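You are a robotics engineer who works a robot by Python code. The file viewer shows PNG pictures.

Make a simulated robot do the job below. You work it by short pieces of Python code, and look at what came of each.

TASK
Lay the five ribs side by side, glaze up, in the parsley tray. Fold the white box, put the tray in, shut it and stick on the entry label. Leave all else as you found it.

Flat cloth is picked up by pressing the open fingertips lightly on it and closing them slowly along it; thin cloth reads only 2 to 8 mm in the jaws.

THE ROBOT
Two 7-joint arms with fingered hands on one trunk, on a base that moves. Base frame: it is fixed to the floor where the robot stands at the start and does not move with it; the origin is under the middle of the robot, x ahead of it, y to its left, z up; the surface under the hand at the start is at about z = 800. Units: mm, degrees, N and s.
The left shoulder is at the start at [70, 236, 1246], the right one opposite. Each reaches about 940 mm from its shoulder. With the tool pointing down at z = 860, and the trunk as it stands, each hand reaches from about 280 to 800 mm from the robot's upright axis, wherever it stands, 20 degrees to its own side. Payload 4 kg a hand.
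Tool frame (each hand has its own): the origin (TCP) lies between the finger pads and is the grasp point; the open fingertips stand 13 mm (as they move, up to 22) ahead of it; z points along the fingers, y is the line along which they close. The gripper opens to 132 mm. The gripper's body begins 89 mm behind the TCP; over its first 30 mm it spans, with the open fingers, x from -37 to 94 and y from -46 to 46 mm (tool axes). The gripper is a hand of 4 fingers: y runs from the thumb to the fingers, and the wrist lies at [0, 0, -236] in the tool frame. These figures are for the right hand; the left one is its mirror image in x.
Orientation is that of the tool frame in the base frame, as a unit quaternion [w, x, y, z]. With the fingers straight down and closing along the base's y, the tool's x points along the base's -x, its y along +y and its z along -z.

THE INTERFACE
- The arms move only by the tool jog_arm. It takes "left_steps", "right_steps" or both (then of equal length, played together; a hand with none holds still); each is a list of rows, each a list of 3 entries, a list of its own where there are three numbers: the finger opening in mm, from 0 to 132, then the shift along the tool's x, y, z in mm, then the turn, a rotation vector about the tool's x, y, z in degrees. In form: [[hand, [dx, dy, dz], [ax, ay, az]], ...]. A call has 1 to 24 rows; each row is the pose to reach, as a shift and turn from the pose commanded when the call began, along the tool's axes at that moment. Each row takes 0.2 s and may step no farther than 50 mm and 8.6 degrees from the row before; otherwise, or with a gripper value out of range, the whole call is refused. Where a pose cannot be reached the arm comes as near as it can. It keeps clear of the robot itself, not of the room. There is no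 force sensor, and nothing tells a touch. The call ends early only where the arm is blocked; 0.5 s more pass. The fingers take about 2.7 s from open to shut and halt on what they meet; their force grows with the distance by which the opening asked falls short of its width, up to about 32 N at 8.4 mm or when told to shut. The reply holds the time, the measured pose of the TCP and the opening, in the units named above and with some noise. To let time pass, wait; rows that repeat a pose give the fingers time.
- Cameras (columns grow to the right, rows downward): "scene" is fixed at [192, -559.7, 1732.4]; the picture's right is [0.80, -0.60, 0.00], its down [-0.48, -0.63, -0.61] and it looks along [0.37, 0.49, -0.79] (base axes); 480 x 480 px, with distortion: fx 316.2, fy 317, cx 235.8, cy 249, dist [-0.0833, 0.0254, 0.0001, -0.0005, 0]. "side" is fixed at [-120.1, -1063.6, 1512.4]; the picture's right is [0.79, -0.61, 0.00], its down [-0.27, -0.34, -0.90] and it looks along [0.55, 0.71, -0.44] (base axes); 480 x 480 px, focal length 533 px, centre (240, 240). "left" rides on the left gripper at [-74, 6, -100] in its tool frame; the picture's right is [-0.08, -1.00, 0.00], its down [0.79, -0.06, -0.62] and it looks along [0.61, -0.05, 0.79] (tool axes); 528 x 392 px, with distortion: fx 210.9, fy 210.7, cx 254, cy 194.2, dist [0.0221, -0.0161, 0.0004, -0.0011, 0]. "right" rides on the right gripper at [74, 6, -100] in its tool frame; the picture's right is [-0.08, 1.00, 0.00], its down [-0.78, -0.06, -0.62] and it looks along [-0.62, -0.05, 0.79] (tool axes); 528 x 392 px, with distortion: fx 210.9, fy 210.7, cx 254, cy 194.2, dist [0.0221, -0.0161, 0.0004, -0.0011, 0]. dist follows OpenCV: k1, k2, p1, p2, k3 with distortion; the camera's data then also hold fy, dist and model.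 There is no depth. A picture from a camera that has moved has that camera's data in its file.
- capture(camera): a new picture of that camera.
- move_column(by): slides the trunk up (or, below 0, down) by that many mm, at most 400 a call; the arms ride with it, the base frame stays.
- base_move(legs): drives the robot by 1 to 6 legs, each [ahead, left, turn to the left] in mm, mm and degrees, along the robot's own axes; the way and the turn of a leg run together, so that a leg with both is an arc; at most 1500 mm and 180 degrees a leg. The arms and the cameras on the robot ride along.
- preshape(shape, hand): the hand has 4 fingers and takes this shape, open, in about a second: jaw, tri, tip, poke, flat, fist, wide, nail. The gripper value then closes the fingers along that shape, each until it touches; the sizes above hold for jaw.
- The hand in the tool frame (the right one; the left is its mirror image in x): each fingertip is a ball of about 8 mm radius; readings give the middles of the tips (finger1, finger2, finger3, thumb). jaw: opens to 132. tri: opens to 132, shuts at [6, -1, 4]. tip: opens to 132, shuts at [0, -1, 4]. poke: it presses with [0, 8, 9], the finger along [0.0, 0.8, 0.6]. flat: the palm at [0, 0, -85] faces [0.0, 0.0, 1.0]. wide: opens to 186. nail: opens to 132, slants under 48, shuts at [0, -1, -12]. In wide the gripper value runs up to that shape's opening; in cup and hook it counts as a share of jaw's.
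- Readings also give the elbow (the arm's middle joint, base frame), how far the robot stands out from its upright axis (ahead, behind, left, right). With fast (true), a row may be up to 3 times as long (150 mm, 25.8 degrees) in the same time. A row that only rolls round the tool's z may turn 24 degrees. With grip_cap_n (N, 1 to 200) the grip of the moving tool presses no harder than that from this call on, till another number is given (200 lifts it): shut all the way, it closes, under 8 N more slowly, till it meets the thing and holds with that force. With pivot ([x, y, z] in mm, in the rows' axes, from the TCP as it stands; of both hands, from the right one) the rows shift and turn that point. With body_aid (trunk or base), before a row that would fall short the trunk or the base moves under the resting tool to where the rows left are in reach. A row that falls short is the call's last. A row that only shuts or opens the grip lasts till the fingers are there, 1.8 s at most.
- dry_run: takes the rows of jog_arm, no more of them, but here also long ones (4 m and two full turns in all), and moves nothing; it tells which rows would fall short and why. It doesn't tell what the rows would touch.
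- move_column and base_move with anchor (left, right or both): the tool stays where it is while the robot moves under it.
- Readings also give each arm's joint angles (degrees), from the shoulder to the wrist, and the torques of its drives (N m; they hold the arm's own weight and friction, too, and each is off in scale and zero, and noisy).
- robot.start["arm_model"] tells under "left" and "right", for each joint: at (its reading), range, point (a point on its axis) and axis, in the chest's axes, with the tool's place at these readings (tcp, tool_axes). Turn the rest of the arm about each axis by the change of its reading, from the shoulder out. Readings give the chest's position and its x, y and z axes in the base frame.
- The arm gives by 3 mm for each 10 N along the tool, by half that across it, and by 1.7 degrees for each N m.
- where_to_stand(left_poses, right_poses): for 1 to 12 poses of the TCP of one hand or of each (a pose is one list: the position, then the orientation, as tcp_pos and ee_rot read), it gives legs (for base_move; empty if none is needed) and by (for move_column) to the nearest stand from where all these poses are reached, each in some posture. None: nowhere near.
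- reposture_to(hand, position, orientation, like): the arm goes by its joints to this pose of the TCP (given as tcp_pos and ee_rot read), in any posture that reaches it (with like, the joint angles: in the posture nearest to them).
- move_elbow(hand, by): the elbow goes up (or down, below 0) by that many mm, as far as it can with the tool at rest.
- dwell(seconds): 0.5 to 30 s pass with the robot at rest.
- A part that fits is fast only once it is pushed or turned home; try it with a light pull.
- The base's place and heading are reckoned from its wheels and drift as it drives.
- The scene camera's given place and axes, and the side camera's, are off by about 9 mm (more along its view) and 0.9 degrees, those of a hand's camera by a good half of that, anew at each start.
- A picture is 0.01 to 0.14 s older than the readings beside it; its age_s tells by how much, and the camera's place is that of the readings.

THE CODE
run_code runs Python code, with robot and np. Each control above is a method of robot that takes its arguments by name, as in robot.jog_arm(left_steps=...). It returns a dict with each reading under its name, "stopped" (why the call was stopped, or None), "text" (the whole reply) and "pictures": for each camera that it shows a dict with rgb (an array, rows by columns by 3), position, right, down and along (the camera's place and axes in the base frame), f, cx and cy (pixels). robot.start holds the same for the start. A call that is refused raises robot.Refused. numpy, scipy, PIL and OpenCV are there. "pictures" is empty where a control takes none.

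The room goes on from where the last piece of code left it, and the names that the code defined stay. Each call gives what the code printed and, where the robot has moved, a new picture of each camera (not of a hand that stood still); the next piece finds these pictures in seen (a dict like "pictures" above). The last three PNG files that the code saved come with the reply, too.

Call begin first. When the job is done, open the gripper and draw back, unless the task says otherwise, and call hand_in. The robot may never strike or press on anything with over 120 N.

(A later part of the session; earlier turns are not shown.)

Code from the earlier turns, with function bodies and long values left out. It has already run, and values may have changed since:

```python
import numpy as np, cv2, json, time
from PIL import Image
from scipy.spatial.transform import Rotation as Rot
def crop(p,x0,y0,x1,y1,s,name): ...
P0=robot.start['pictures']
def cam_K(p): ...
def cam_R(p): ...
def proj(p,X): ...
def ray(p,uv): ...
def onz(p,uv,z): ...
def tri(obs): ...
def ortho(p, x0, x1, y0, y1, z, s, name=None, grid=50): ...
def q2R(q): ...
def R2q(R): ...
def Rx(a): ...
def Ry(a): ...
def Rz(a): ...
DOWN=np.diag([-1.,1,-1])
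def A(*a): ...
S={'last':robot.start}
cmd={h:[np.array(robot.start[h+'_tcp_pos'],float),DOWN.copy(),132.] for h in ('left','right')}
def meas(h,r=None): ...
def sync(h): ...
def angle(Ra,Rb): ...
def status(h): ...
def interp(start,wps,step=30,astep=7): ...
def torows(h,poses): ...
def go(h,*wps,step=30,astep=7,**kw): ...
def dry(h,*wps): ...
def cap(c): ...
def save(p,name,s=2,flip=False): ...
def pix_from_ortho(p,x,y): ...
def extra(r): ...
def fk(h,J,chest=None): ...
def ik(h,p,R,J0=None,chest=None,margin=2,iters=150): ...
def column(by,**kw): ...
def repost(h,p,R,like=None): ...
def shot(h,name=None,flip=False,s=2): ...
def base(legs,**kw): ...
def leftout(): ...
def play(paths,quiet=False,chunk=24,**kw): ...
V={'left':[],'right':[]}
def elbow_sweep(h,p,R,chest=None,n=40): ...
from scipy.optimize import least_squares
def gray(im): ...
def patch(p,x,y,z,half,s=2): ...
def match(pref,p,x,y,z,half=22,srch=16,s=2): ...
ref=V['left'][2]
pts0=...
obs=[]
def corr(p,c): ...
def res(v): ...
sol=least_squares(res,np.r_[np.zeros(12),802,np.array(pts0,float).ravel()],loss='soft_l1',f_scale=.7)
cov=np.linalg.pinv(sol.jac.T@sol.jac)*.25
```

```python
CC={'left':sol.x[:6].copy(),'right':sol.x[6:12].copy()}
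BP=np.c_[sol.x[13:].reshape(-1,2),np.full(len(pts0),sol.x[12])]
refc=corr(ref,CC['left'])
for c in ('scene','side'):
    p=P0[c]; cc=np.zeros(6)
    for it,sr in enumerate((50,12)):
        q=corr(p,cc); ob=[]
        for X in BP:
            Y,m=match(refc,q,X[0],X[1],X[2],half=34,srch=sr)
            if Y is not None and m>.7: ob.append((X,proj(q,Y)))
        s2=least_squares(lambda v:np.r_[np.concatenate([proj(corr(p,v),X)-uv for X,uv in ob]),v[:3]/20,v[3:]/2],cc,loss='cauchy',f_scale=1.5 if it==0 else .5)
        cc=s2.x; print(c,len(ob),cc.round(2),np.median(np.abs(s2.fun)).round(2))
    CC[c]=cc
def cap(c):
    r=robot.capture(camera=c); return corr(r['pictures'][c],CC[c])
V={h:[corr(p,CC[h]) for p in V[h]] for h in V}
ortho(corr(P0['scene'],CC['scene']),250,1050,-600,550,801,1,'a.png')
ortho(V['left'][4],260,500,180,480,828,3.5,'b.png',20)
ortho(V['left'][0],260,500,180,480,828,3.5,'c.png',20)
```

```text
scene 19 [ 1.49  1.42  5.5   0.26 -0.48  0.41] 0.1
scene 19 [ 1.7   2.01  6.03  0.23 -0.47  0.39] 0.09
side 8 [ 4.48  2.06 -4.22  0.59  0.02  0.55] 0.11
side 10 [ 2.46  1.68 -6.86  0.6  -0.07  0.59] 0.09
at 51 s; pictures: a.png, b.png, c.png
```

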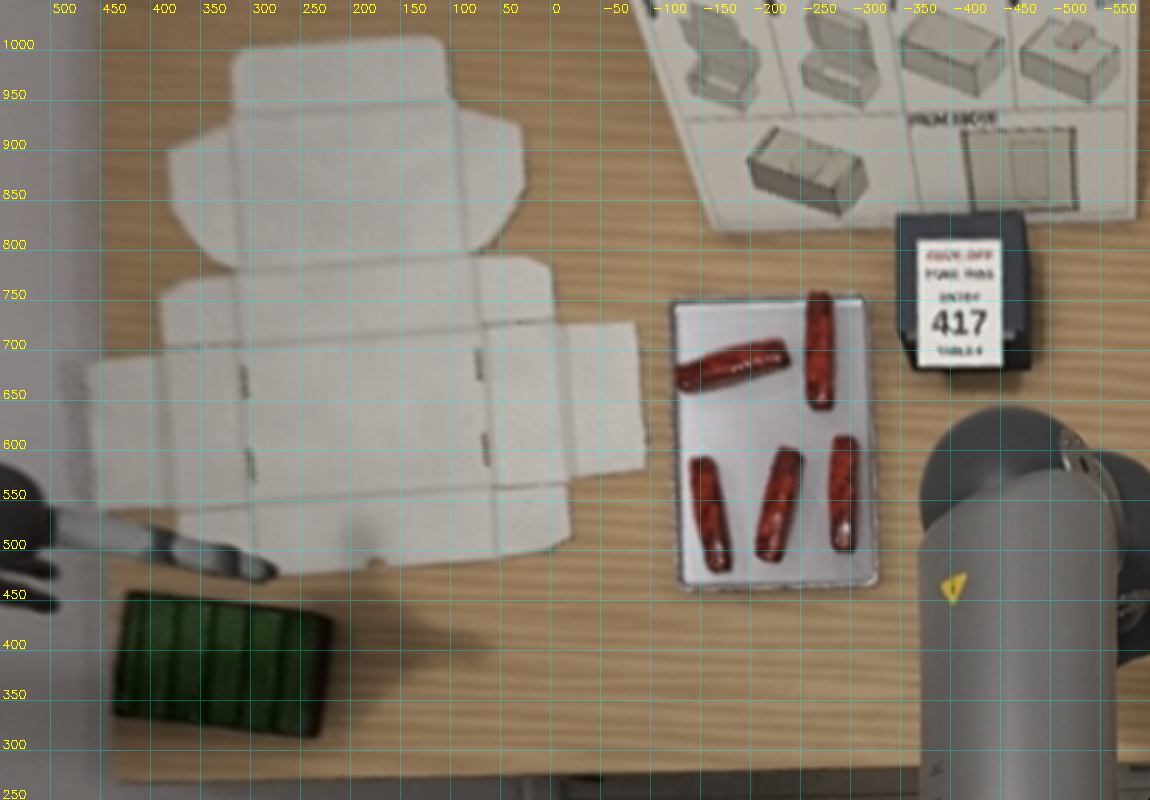

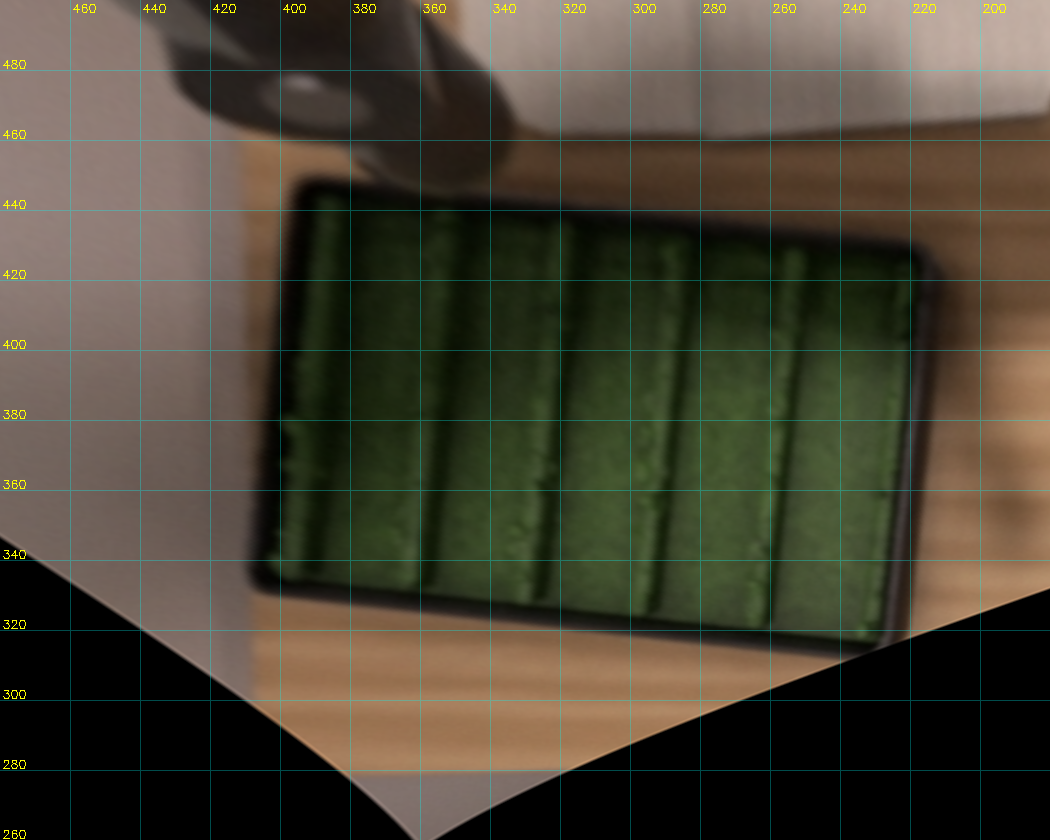

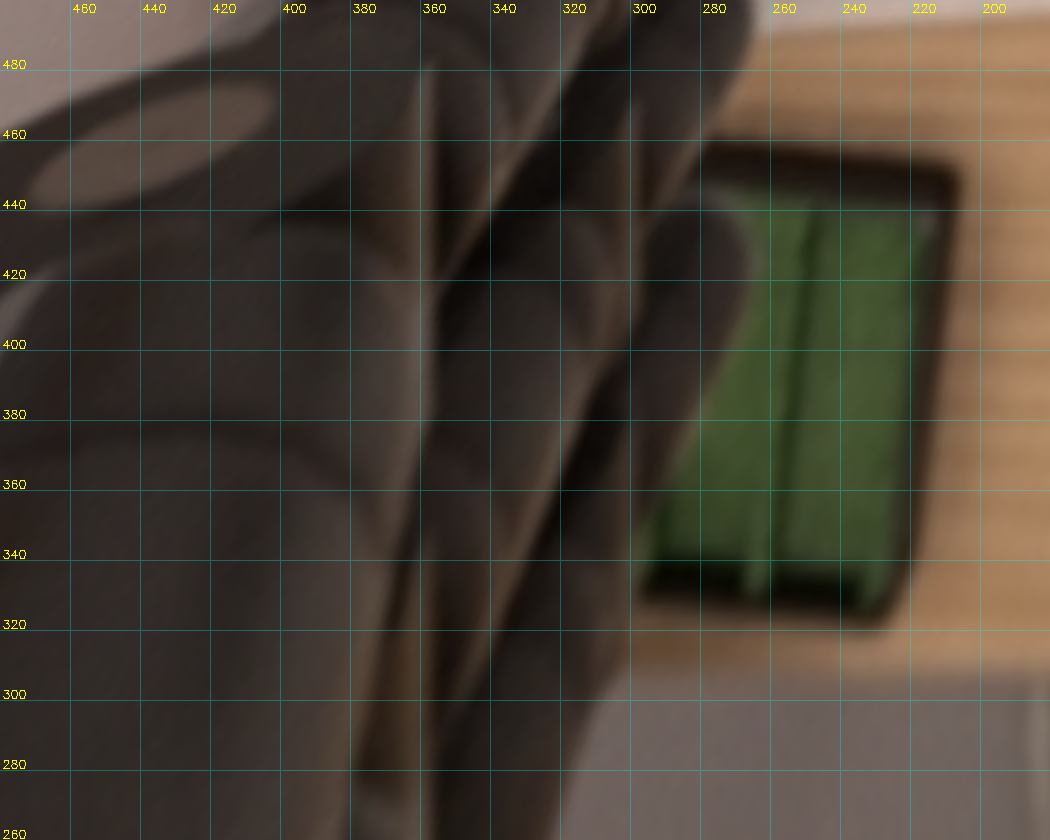

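```python
go('right',(A(560,-230,940),Ry(10)@DOWN)); a=shot('right','a.png',True)
go('right',(A(600,-250,940),Rz(90)@DOWN)); b=shot('right','b.png',True)
ims=[ortho(p,440,780,-340,-100,825,2,None,20) for p in (a,b,V['right'][1])]
Image.fromarray(np.hstack(ims)).save('c.png')
```

```text
right t 53.6 pos [ 559.7 -230.4  939.9] err [-0.3 -0.4 -0.1] rot err [-0.   0.2 -0.1] open 131.8 J [90.9, 13.9, -119.6, 70.6, -67.5, 18.7, 57.8] elbow [414.6, -405.4, 1374.3]
right t 56.7 pos [ 599.2 -253.   941.1] err [-0.8 -3.   1.1] rot err [-0.   0.3 -0.2] open 131.8 J [96.7, 15.8, -128.3, 76.6, -55.6, 14.2, -27.1] elbow [408.6, -416.3, 1402.2]
at 57 s; pictures: scene, right, side, a.png, b.png, c.png
```

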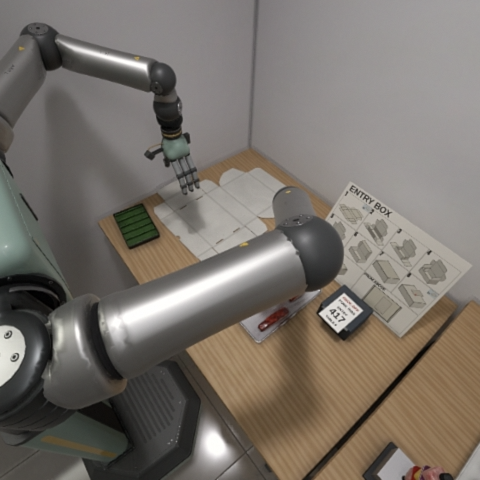

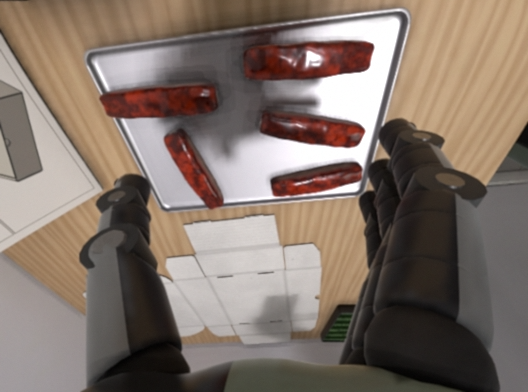

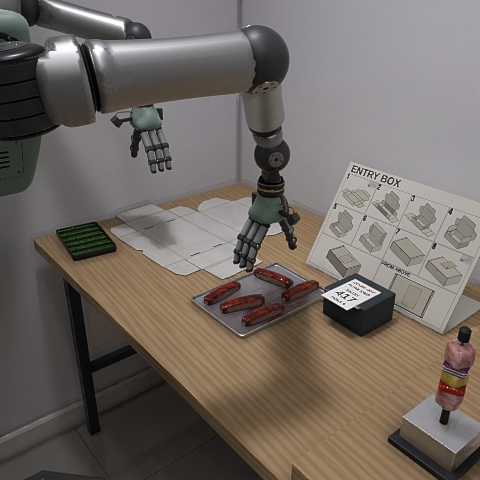

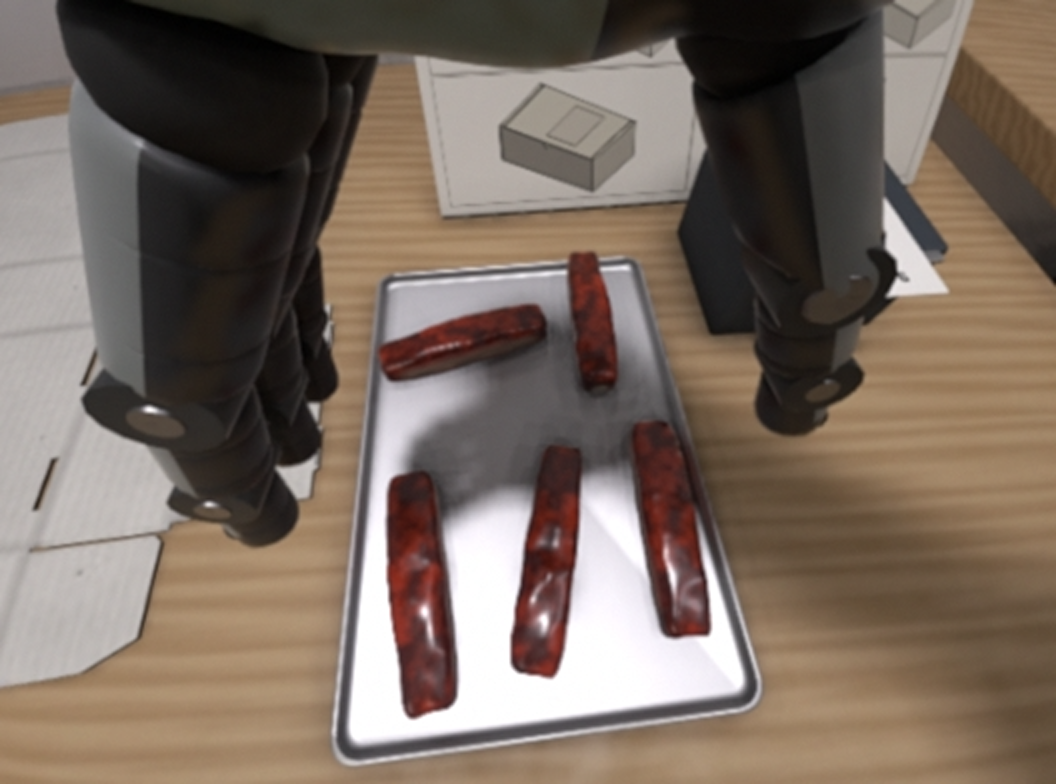

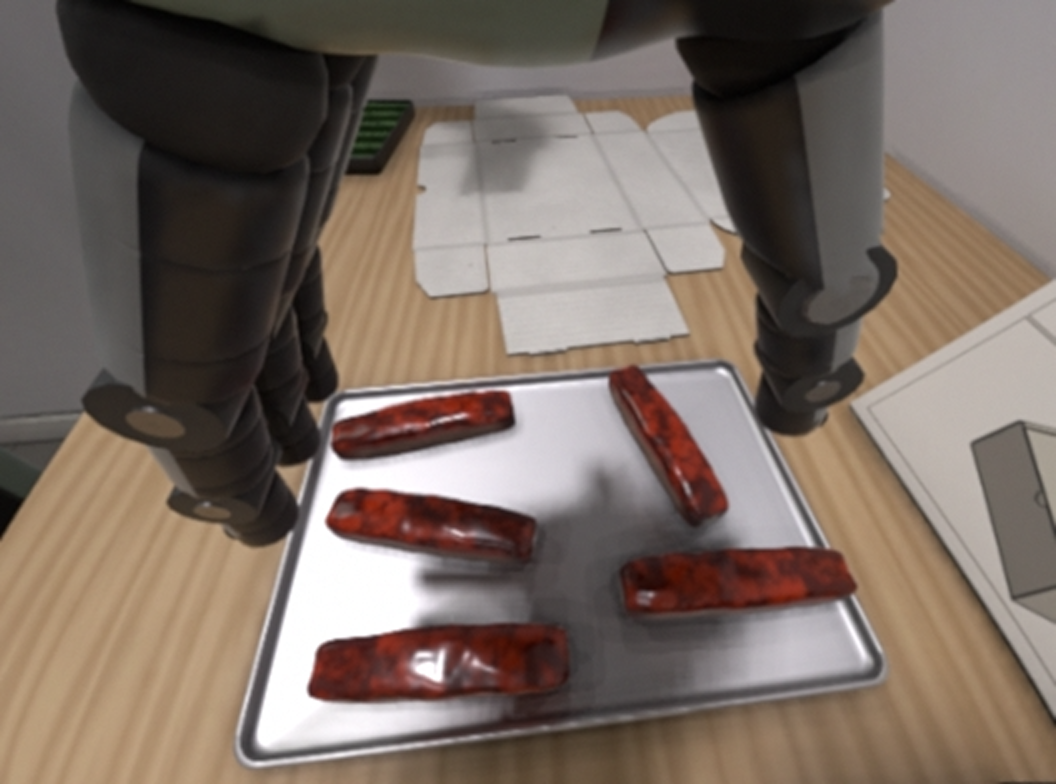

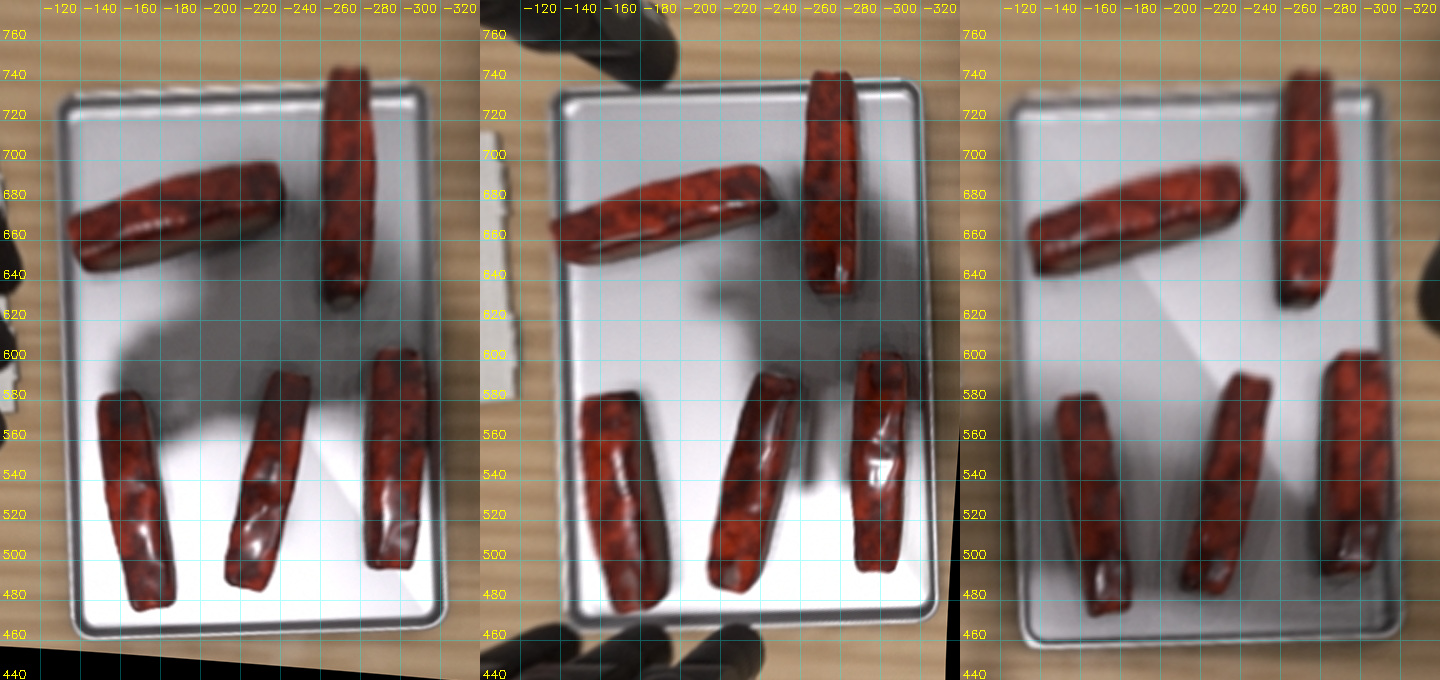

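```python
def grip(h,o,n=1,**kw):
    return play({h:[(cmd[h][0],cmd[h][1],o)]*n},quiet=True,**kw)
def shape(h,s):
    r=robot.preshape(shape=s,hand=h); S['last']=r; cmd[h][2]=min(float(r[h+'_opening']),186 if s=='wide' else 132); 
    if extra(r): print(extra(r))
    return r
go('right',(A(420,-450,1000),Rz(-37)@DOWN))
TIPS={}; ims=[]
def sidecrop(h,c='side',half=60,s=2.5):
    p=cap(c); u,v=proj(p,cmd[h][0]-cmd[h][1][:,2]*50).astype(int)
    im=np.pad(p['rgb'],((half,half),(half,half),(0,0)))[v:v+2*half,u:u+2*half]
    return cv2.resize(im,None,fx=s,fy=s,interpolation=cv2.INTER_CUBIC)
for o in (120,100,80,60,40,26,12,0):
    r=grip('right',o,2); TIPS['jaw',o]=r['right_fingertips']; print(o,r['right_opening'],r['right_fingertips'])
    if o in(120,80,40,0): ims.append(sidecrop('right',half=85,s=2))
Image.fromarray(np.hstack(ims)).save('a.png')
```

```text
right t 61.5 pos [ 420.  -450.3 1001. ] err [ 0.  -0.3  1. ] rot err [ 0.   0.1 -0.3] open 131.8 J [98.2, 66.1, -113.7, 120.0, -74.1, -5.2, 89.8] elbow [235.5, -651.7, 1396.1]
120 119.2 [[22.9, 67.9, 4.7], [-0.2, 68.2, 4.6], [-23.2, 67.7, 4.5], [0.9, -68.1, 4.1]]
100 99.0 [[22.2, 57.6, 6.5], [0.0, 57.1, 5.6], [-23.2, 56.8, 5.2], [-0.1, -57.9, 3.8]]
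80 78.0 [[22.6, 46.5, 5.1], [-0.1, 46.6, 5.5], [-22.7, 46.6, 4.9], [-0.1, -48.6, 4.2]]
60 59.7 [[22.3, 37.3, 5.7], [-0.3, 36.7, 4.9], [-23.2, 36.8, 4.6], [0.4, -40.2, 3.2]]
40 40.3 [[22.9, 28.4, 4.6], [0.0, 27.8, 4.9], [-23.4, 28.0, 5.8], [0.3, -29.5, 2.5]]
26 25.4 [[22.8, 21.1, 4.8], [-0.3, 21.1, 4.4], [-22.5, 21.1, 5.2], [-0.7, -21.8, 3.9]]
12 10.8 [[22.8, 13.6, 6.3], [-0.2, 14.1, 6.7], [-23.3, 13.8, 6.1], [0.1, -16.0, 3.6]]
0 0.3 [[23.3, -9.8, -1.9], [-0.1, 10.7, 7.1], [-23.1, -9.7, -2.2], [-0.5, 2.3, -0.6]]
at 72 s; pictures: scene, right, side, a.png
```

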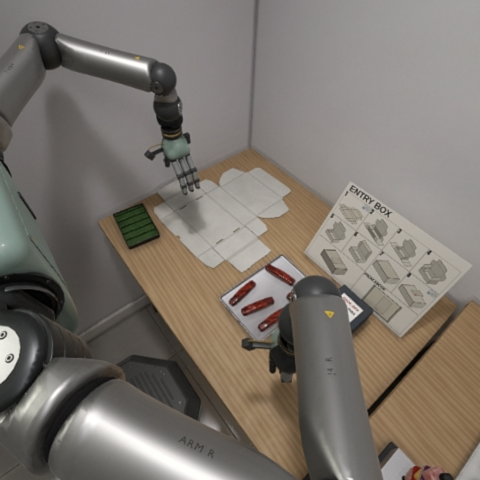

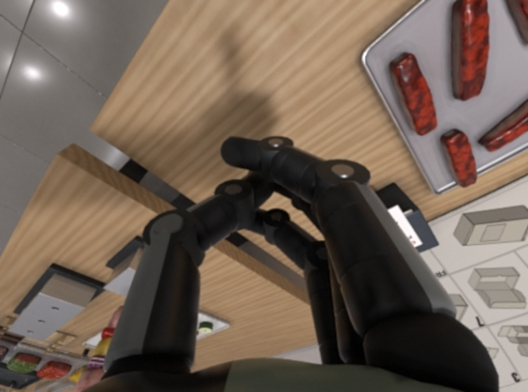

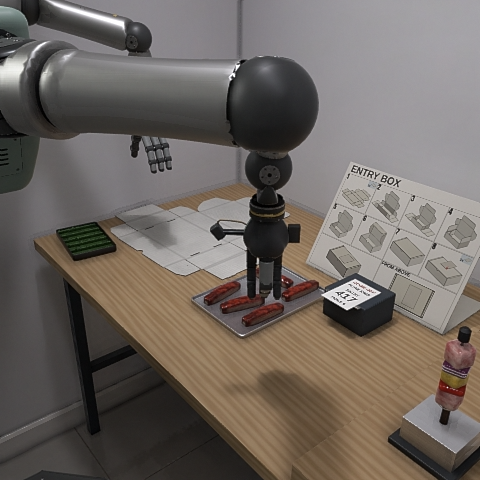

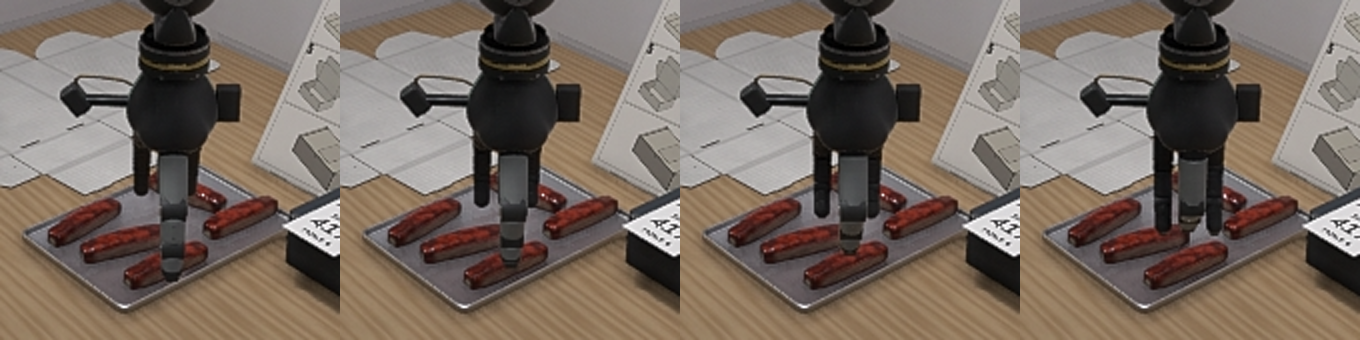

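```python
ims=[]
for s,oo in (('nail',(48,30,15,0)),('tip',(40,0)),('poke',()),('flat',()),('wide',(186,160,130)),('fist',())):
    r=shape('right',s); print(s,r['right_opening'],r['right_fingertips'])
    if not oo or s=='wide': ims.append(sidecrop('right',half=85,s=2))
    for o in oo:
        r=grip('right',o,3); TIPS[s,o]=r['right_fingertips']; print('  ',o,r['right_opening'],r['right_fingertips'])
        if o in (48,0,160): ims.append(sidecrop('right',half=85,s=2))
shape('right','jaw')
print(len(ims))
Image.fromarray(np.vstack([np.hstack(ims[:4]),np.hstack(ims[4:8])])).save('b.png')
```

```text
nail 131.6 [[23.0, 94.6, -5.2], [0.1, 69.6, 6.9], [-23.0, 94.0, -5.0], [0.1, -68.7, 5.5]]
   48 48.3 [[23.9, 102.9, -12.5], [-0.6, 31.5, -11.4], [-23.5, 102.8, -12.6], [0.3, -32.9, -12.1]]
   30 27.4 [[22.9, 102.1, -11.5], [-0.2, 23.5, -10.7], [-23.3, 102.5, -11.8], [-0.2, -24.8, -11.9]]
   15 14.6 [[22.9, 102.1, -11.5], [-0.1, 14.7, -11.7], [-23.3, 102.5, -11.8], [-0.1, -16.7, -13.1]]
   0 0.0 [[22.4, 93.6, -4.6], [0.0, 4.1, -11.5], [-23.0, 93.9, -4.9], [0.7, -7.2, -14.2]]
tip 130.1 [[23.1, 99.2, -8.2], [-0.3, 64.7, 8.1], [-22.8, 99.2, -8.4], [0.7, -69.8, 6.1]]
   40 41.3 [[22.0, 102.5, -13.2], [0.2, 27.4, 5.1], [-23.6, 103.0, -14.3], [-0.3, -30.2, 2.9]]
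   0 0.2 [[23.0, 95.8, -7.3], [0.0, 5.9, 3.9], [-22.8, 96.5, -6.2], [0.3, -3.7, 2.1]]
poke 0.2 [[22.5, 9.3, -32.0], [1.2, 9.6, -29.6], [-23.1, 10.0, -31.7], [-0.3, 5.3, 2.9]]
flat 0.2 [[23.1, 10.5, 14.3], [0.3, 31.1, 15.9], [-23.5, 10.8, 15.3], [-0.3, 21.0, 2.1]]
wide 162.6 [[23.4, 99.6, -10.9], [0.6, 94.6, -5.5], [-23.4, 99.4, -11.7], [-0.5, -87.9, -4.2]]
   186 185.1 [[23.2, 102.5, -13.6], [-0.2, 101.3, -11.7], [-22.6, 103.4, -13.3], [-0.2, -101.7, -17.0]]
   160 159.1 [[23.0, 88.2, -4.0], [-0.5, 87.7, -4.4], [-22.7, 87.4, -3.9], [-0.4, -89.7, -5.5]]
   130 130.3 [[22.9, 72.9, 5.4], [0.5, 71.9, 5.9], [-23.1, 73.3, 4.5], [0.4, -73.7, 4.3]]
fist 0.2 [[23.4, -38.8, -97.9], [0.1, 1.6, 7.8], [-23.2, -40.0, -102.0], [0.1, -7.3, 0.9]]
8
at 99 s; pictures: scene, right, side, b.png
```

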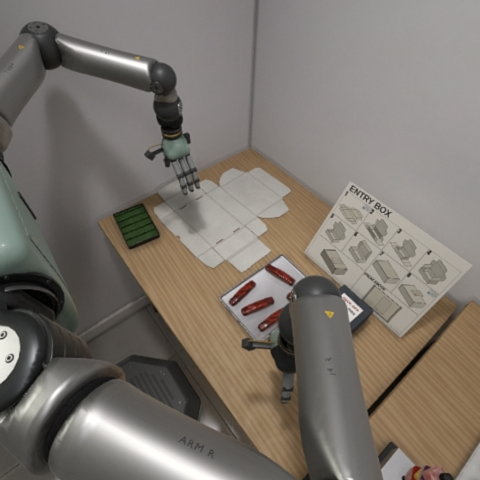

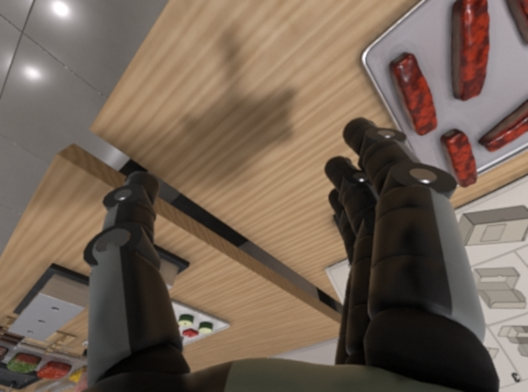

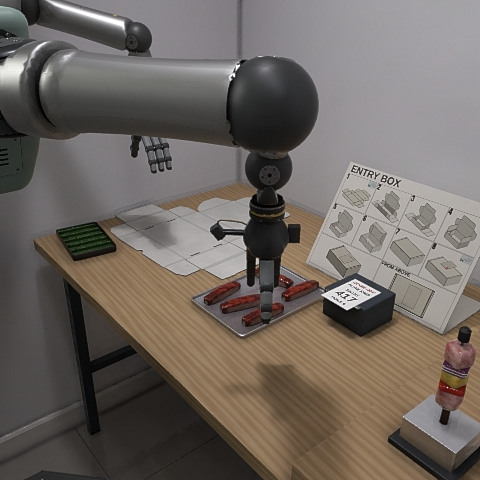

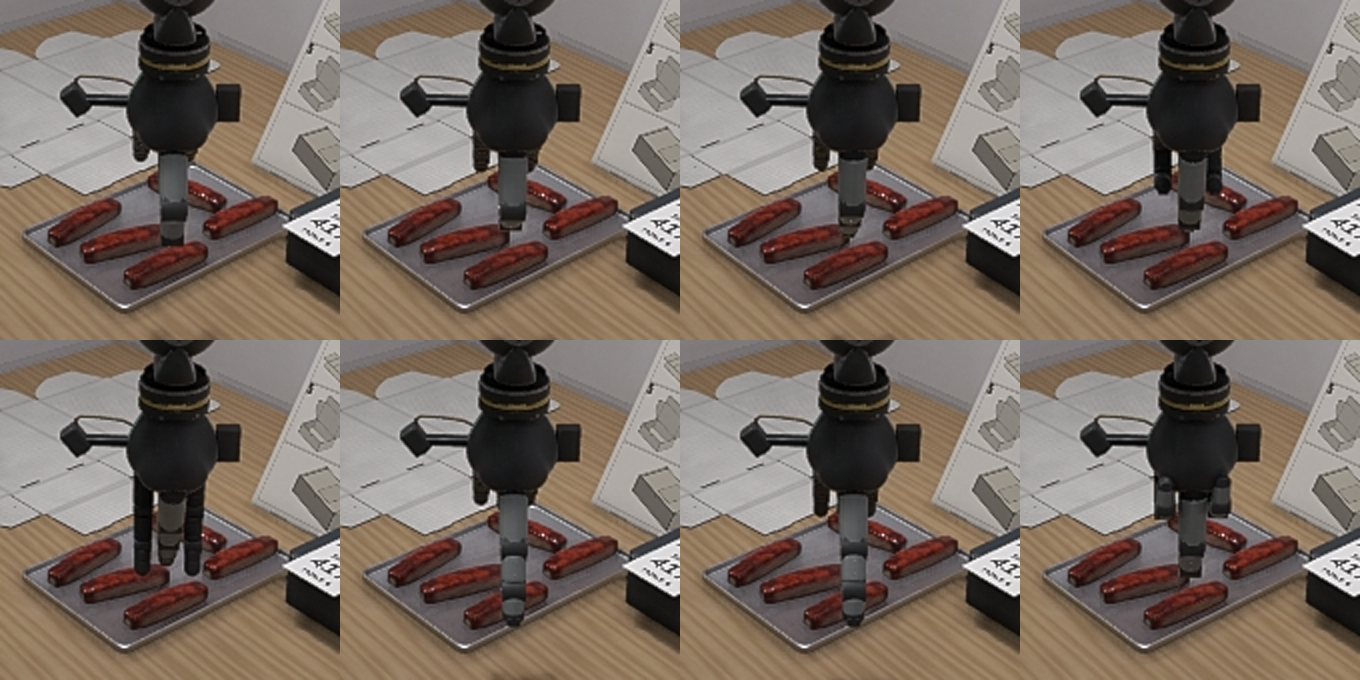

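```python
go('right',(A(330,-520,1020),Rz(50)@DOWN,132))
def prof(h):
    p=cap('side'); c,R=meas(h); s=2.2
    ys=np.arange(-120,120,1/s); zs=np.arange(-150,30,1/s); Z,Y=np.meshgrid(zs,ys,indexing='ij')
    X=c+Y[...,None]*R[:,1]+Z[...,None]*R[:,2]; uv=proj(p,X).astype(np.float32)
    im=cv2.remap(p['rgb'],uv[...,0],uv[...,1],cv2.INTER_CUBIC); im=(255*(im/255.)**.6).astype(np.uint8); ov=im.copy()
    for y in range(-120,121,20): cv2.line(ov,(int((y+120)*s),0),(int((y+120)*s),999),(0,255,255) if y else (255,0,0),1)
    for z in range(-140,30,20): cv2.line(ov,(0,int((z+150)*s)),(999,int((z+150)*s)),(0,255,255) if z else (255,0,0),1)
    return cv2.addWeighted(ov,.3,im,.7,0)
ims=[]
for o in (122,60,26,4):
    grip('right',o,3); ims.append(prof('right'))
grip('right',132,3); shape('right','nail'); grip('right',40,3); ims.append(prof('right'));grip('right',10,3); ims.append(prof('right'))
Image.fromarray(np.vstack([np.hstack(ims[:3]),np.hstack(ims[3:6])])).save('a.png')
grip('right',132,3); ims=[]
for s in ('flat','jaw','poke','jaw'):
    r=shape('right',s); r=robot.dwell(seconds=1.5); print(s,r['right_opening'],r['right_fingertips'])
    if s!='jaw': ims.append(prof('right'))
    else: grip('right',132,3)
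Image.fromarray(np.hstack(ims)).save('b.png')
```

```text
right t 102.4 pos [ 328.6 -520.8 1019.7] err [-1.4 -0.8 -0.3] rot err [ 0.1  0.2 -0.2] open 131.9 J [99.6, 88.5, -110.3, 131.1, -81.8, -6.8, -7.8] elbow [109.0, -695.7, 1381.3]
flat 126.3 [[23.0, 11.0, 13.5], [0.1, 34.4, 15.2], [-23.6, 9.2, 14.7], [0.4, 24.8, -0.6]]
jaw 131.8 [[23.2, 74.4, 5.1], [0.2, 74.0, 4.3], [-23.0, 74.7, 5.7], [0.1, -74.4, 4.7]]
poke 0.0 [[23.3, 11.1, -33.4], [0.0, 10.3, -32.8], [-23.3, 11.2, -33.4], [0.1, 0.3, 3.9]]
jaw 131.9 [[23.7, 74.3, 5.8], [0.5, 74.2, 5.1], [-23.1, 75.0, 4.8], [-0.1, -75.9, 4.2]]
at 133 s; pictures: scene, right, side, a.png, b.png
```

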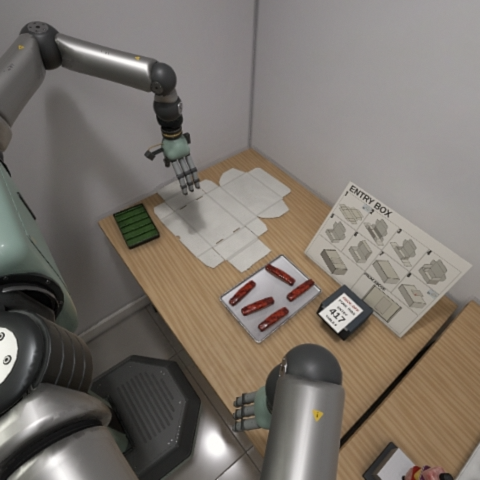

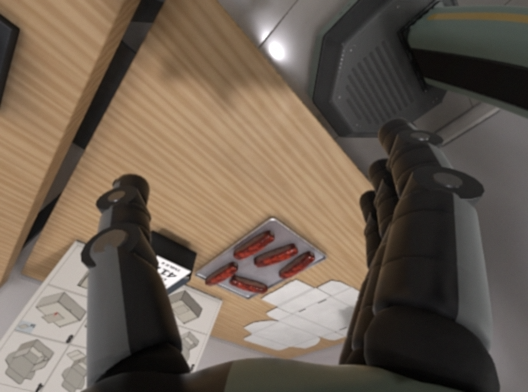

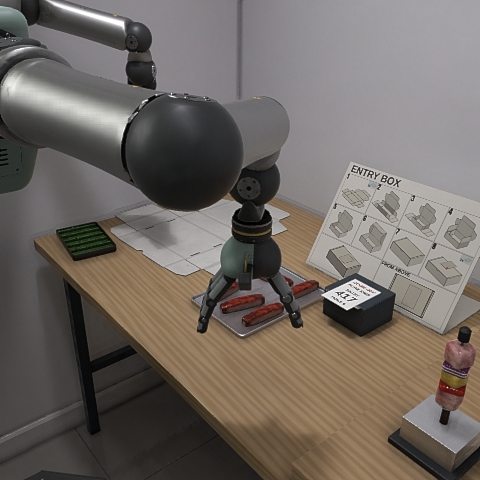

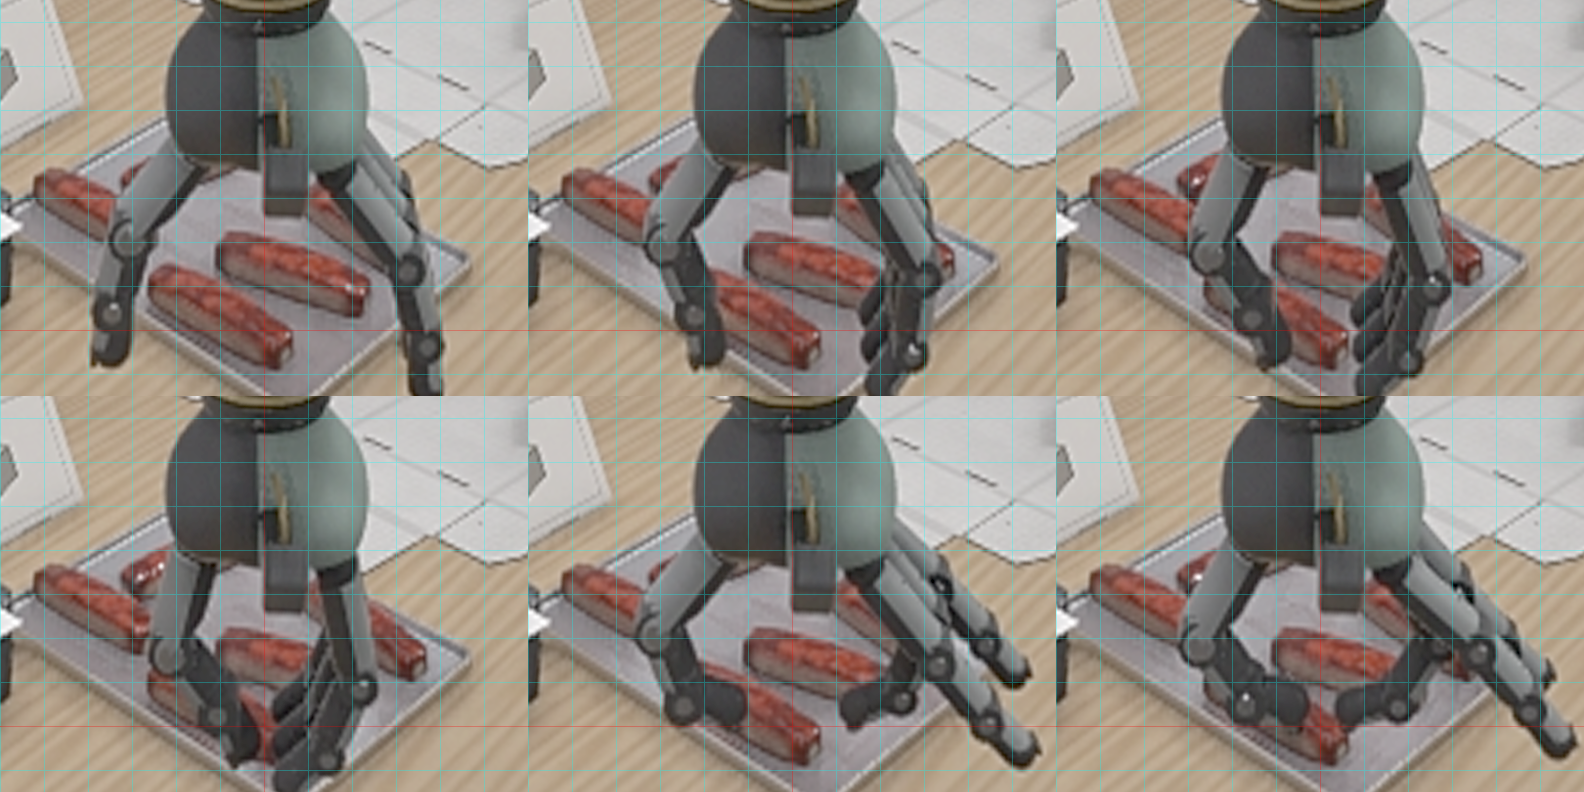

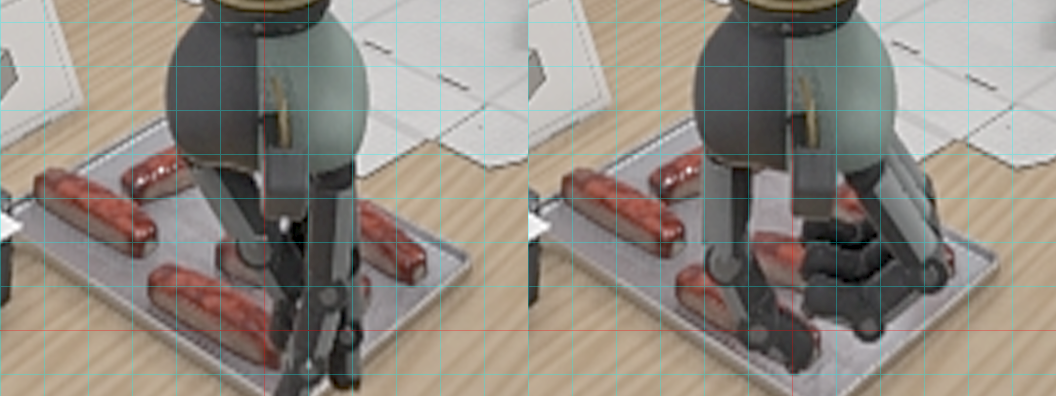

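```python
def chest_at(x,y,hd,z): return (A(x+4,y,z),Rz(hd))
for bx,by,hd,z in [(0,-115,0,1376),(0,-220,0,1376),(0,-220,0,1300),(0,-280,0,1300),(0,-200,-15,1300)]:
    o=elbow_sweep('left',A(381,311,815),Rz(264)@DOWN,chest_at(bx,by,hd,z),n=14)
    print(bx,by,hd,z,[e.round(0).tolist() for e,J in o[::3]], o[-1][1].round(0) if o else None)
```

```text
0 -115 0 1376 [[335.0, 34.0, 1166.0], [158.0, 436.0, 1251.0], [418.0, 124.0, 1338.0]] [  91.   62. -145.  102.  -37.   -9.  119.]
0 -220 0 1376 [[348.0, 32.0, 1164.0], [141.0, 343.0, 1273.0], [170.0, 345.0, 1314.0]] [  91.   69. -145.   89.  -37.    1.  104.]
0 -220 0 1300 [[408.0, 44.0, 1214.0], [126.0, 356.0, 1240.0], [156.0, 355.0, 1294.0]] [ 108.   78. -145.   98.  -52.   -1.  101.]
0 -280 0 1300 [[398.0, 45.0, 1218.0], [124.0, 297.0, 1245.0], [154.0, 296.0, 1298.0]] [ 107.   80. -145.   88.  -52.    4.   93.]
0 -200 -15 1300 [[463.0, 52.0, 1205.0], [156.0, 359.0, 1292.0], [209.0, 348.0, 1350.0]] [-13. 109. -50. 108. -25.   2. 111.]
at 133 s; pictures: none, as the robot has not moved
```

```python
go('right',(A(430,-400,1080),DOWN))
base([[0,-115,0]])
go('left',(A(450,200,1000),Rz(230)@DOWN),(A(381,290,930),Rz(263.8)@DOWN))
p=shot('left','a.png',True)
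ortho(p,260,500,180,480,821,3.5,'b.png',20)
```

```text
right t 135.6 pos [ 430.4 -400.4 1080.3] err [ 0.4 -0.4  0.3] rot err [ 0.   0.2 -0.2] open 131.9 J [114.4, 57.8, -118.6, 124.6, -76.5, 6.3, 64.5] elbow [265.7, -624.3, 1459.2]
[] None [4.6, -228.8, 0.2] [593.0, 288.0, 554.0, 594.0]
left t 144.6 pos [381.  289.5 930.1] err [ 0.  -0.5  0.1] rot err [-0.1 -0.2 -0.1] open 132.1 J [95.7, 83.7, -123.1, 102.4, -62.8, -5.0, 100.7] elbow [134.1, 352.0, 1377.3]
at 145 s; pictures: scene, right, left, side, a.png, b.png
```

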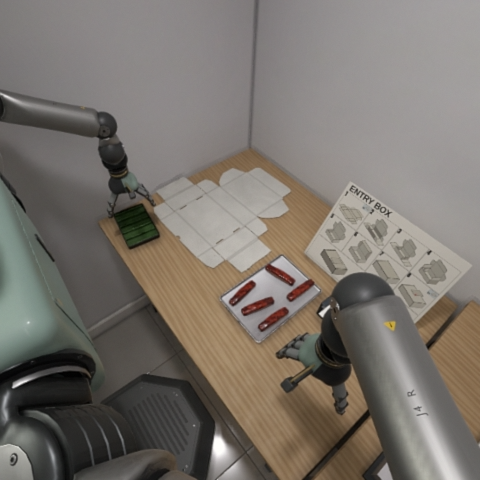

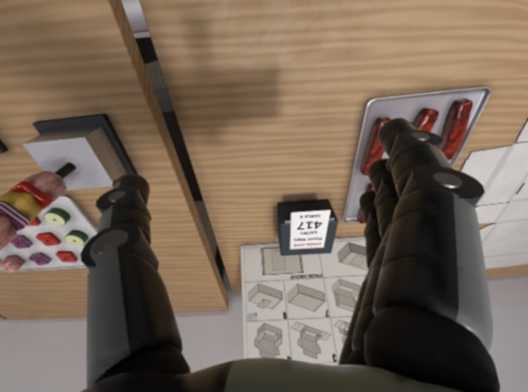

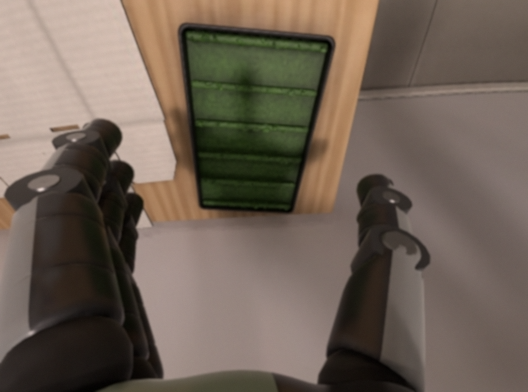

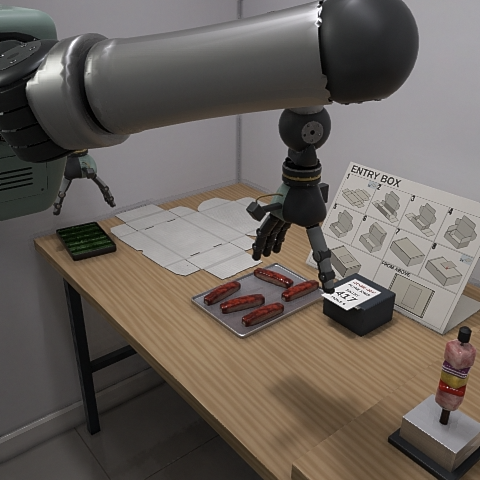

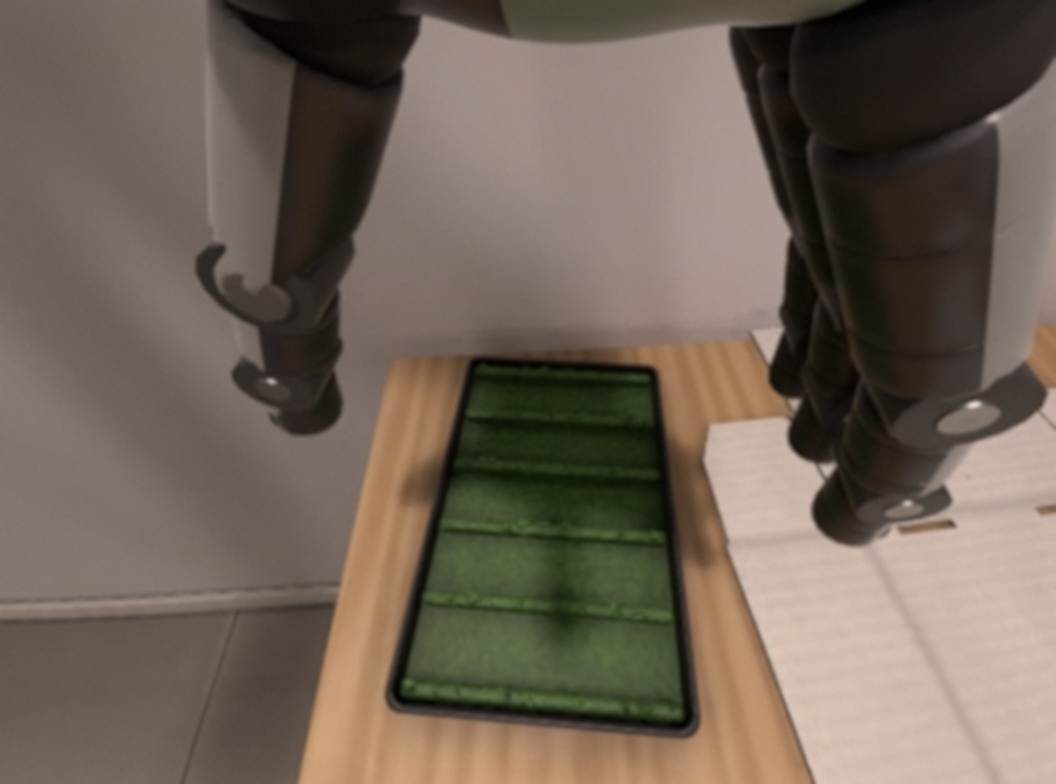

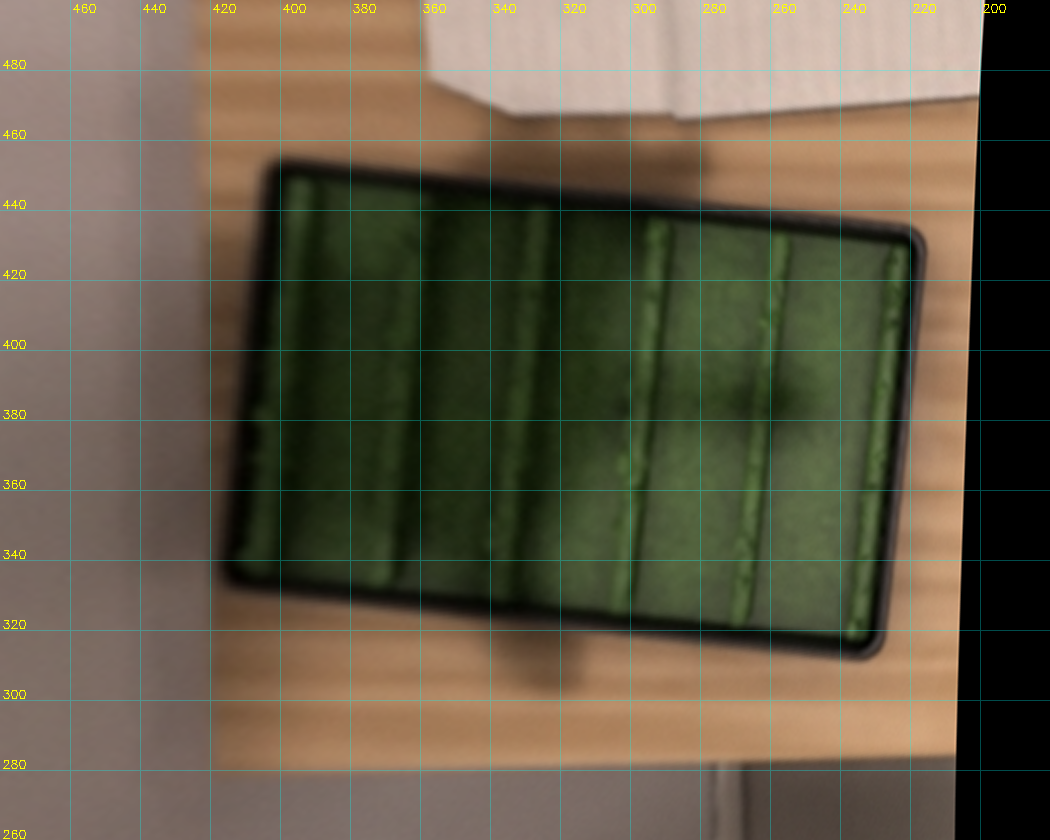

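```python
RT=Rz(263.7)@DOWN
go('left',(A(383.5,316,900),RT),(A(383.5,316,850),RT),step=20)
p=shot('left','a.png',True)
ortho(p,260,500,180,480,821,3.5,'b.png',20)
```

```text
left t 146.4 pos [384.9 316.6 848.7] err [ 1.4  0.6 -1.3] rot err [-0.1  0.1 -0.2] open 132.1 J [81.9, 76.6, -123.5, 89.7, -48.4, -1.6, 96.5] elbow [173.0, 339.4, 1351.0]
at 146 s; pictures: scene, left, side, a.png, b.png
```

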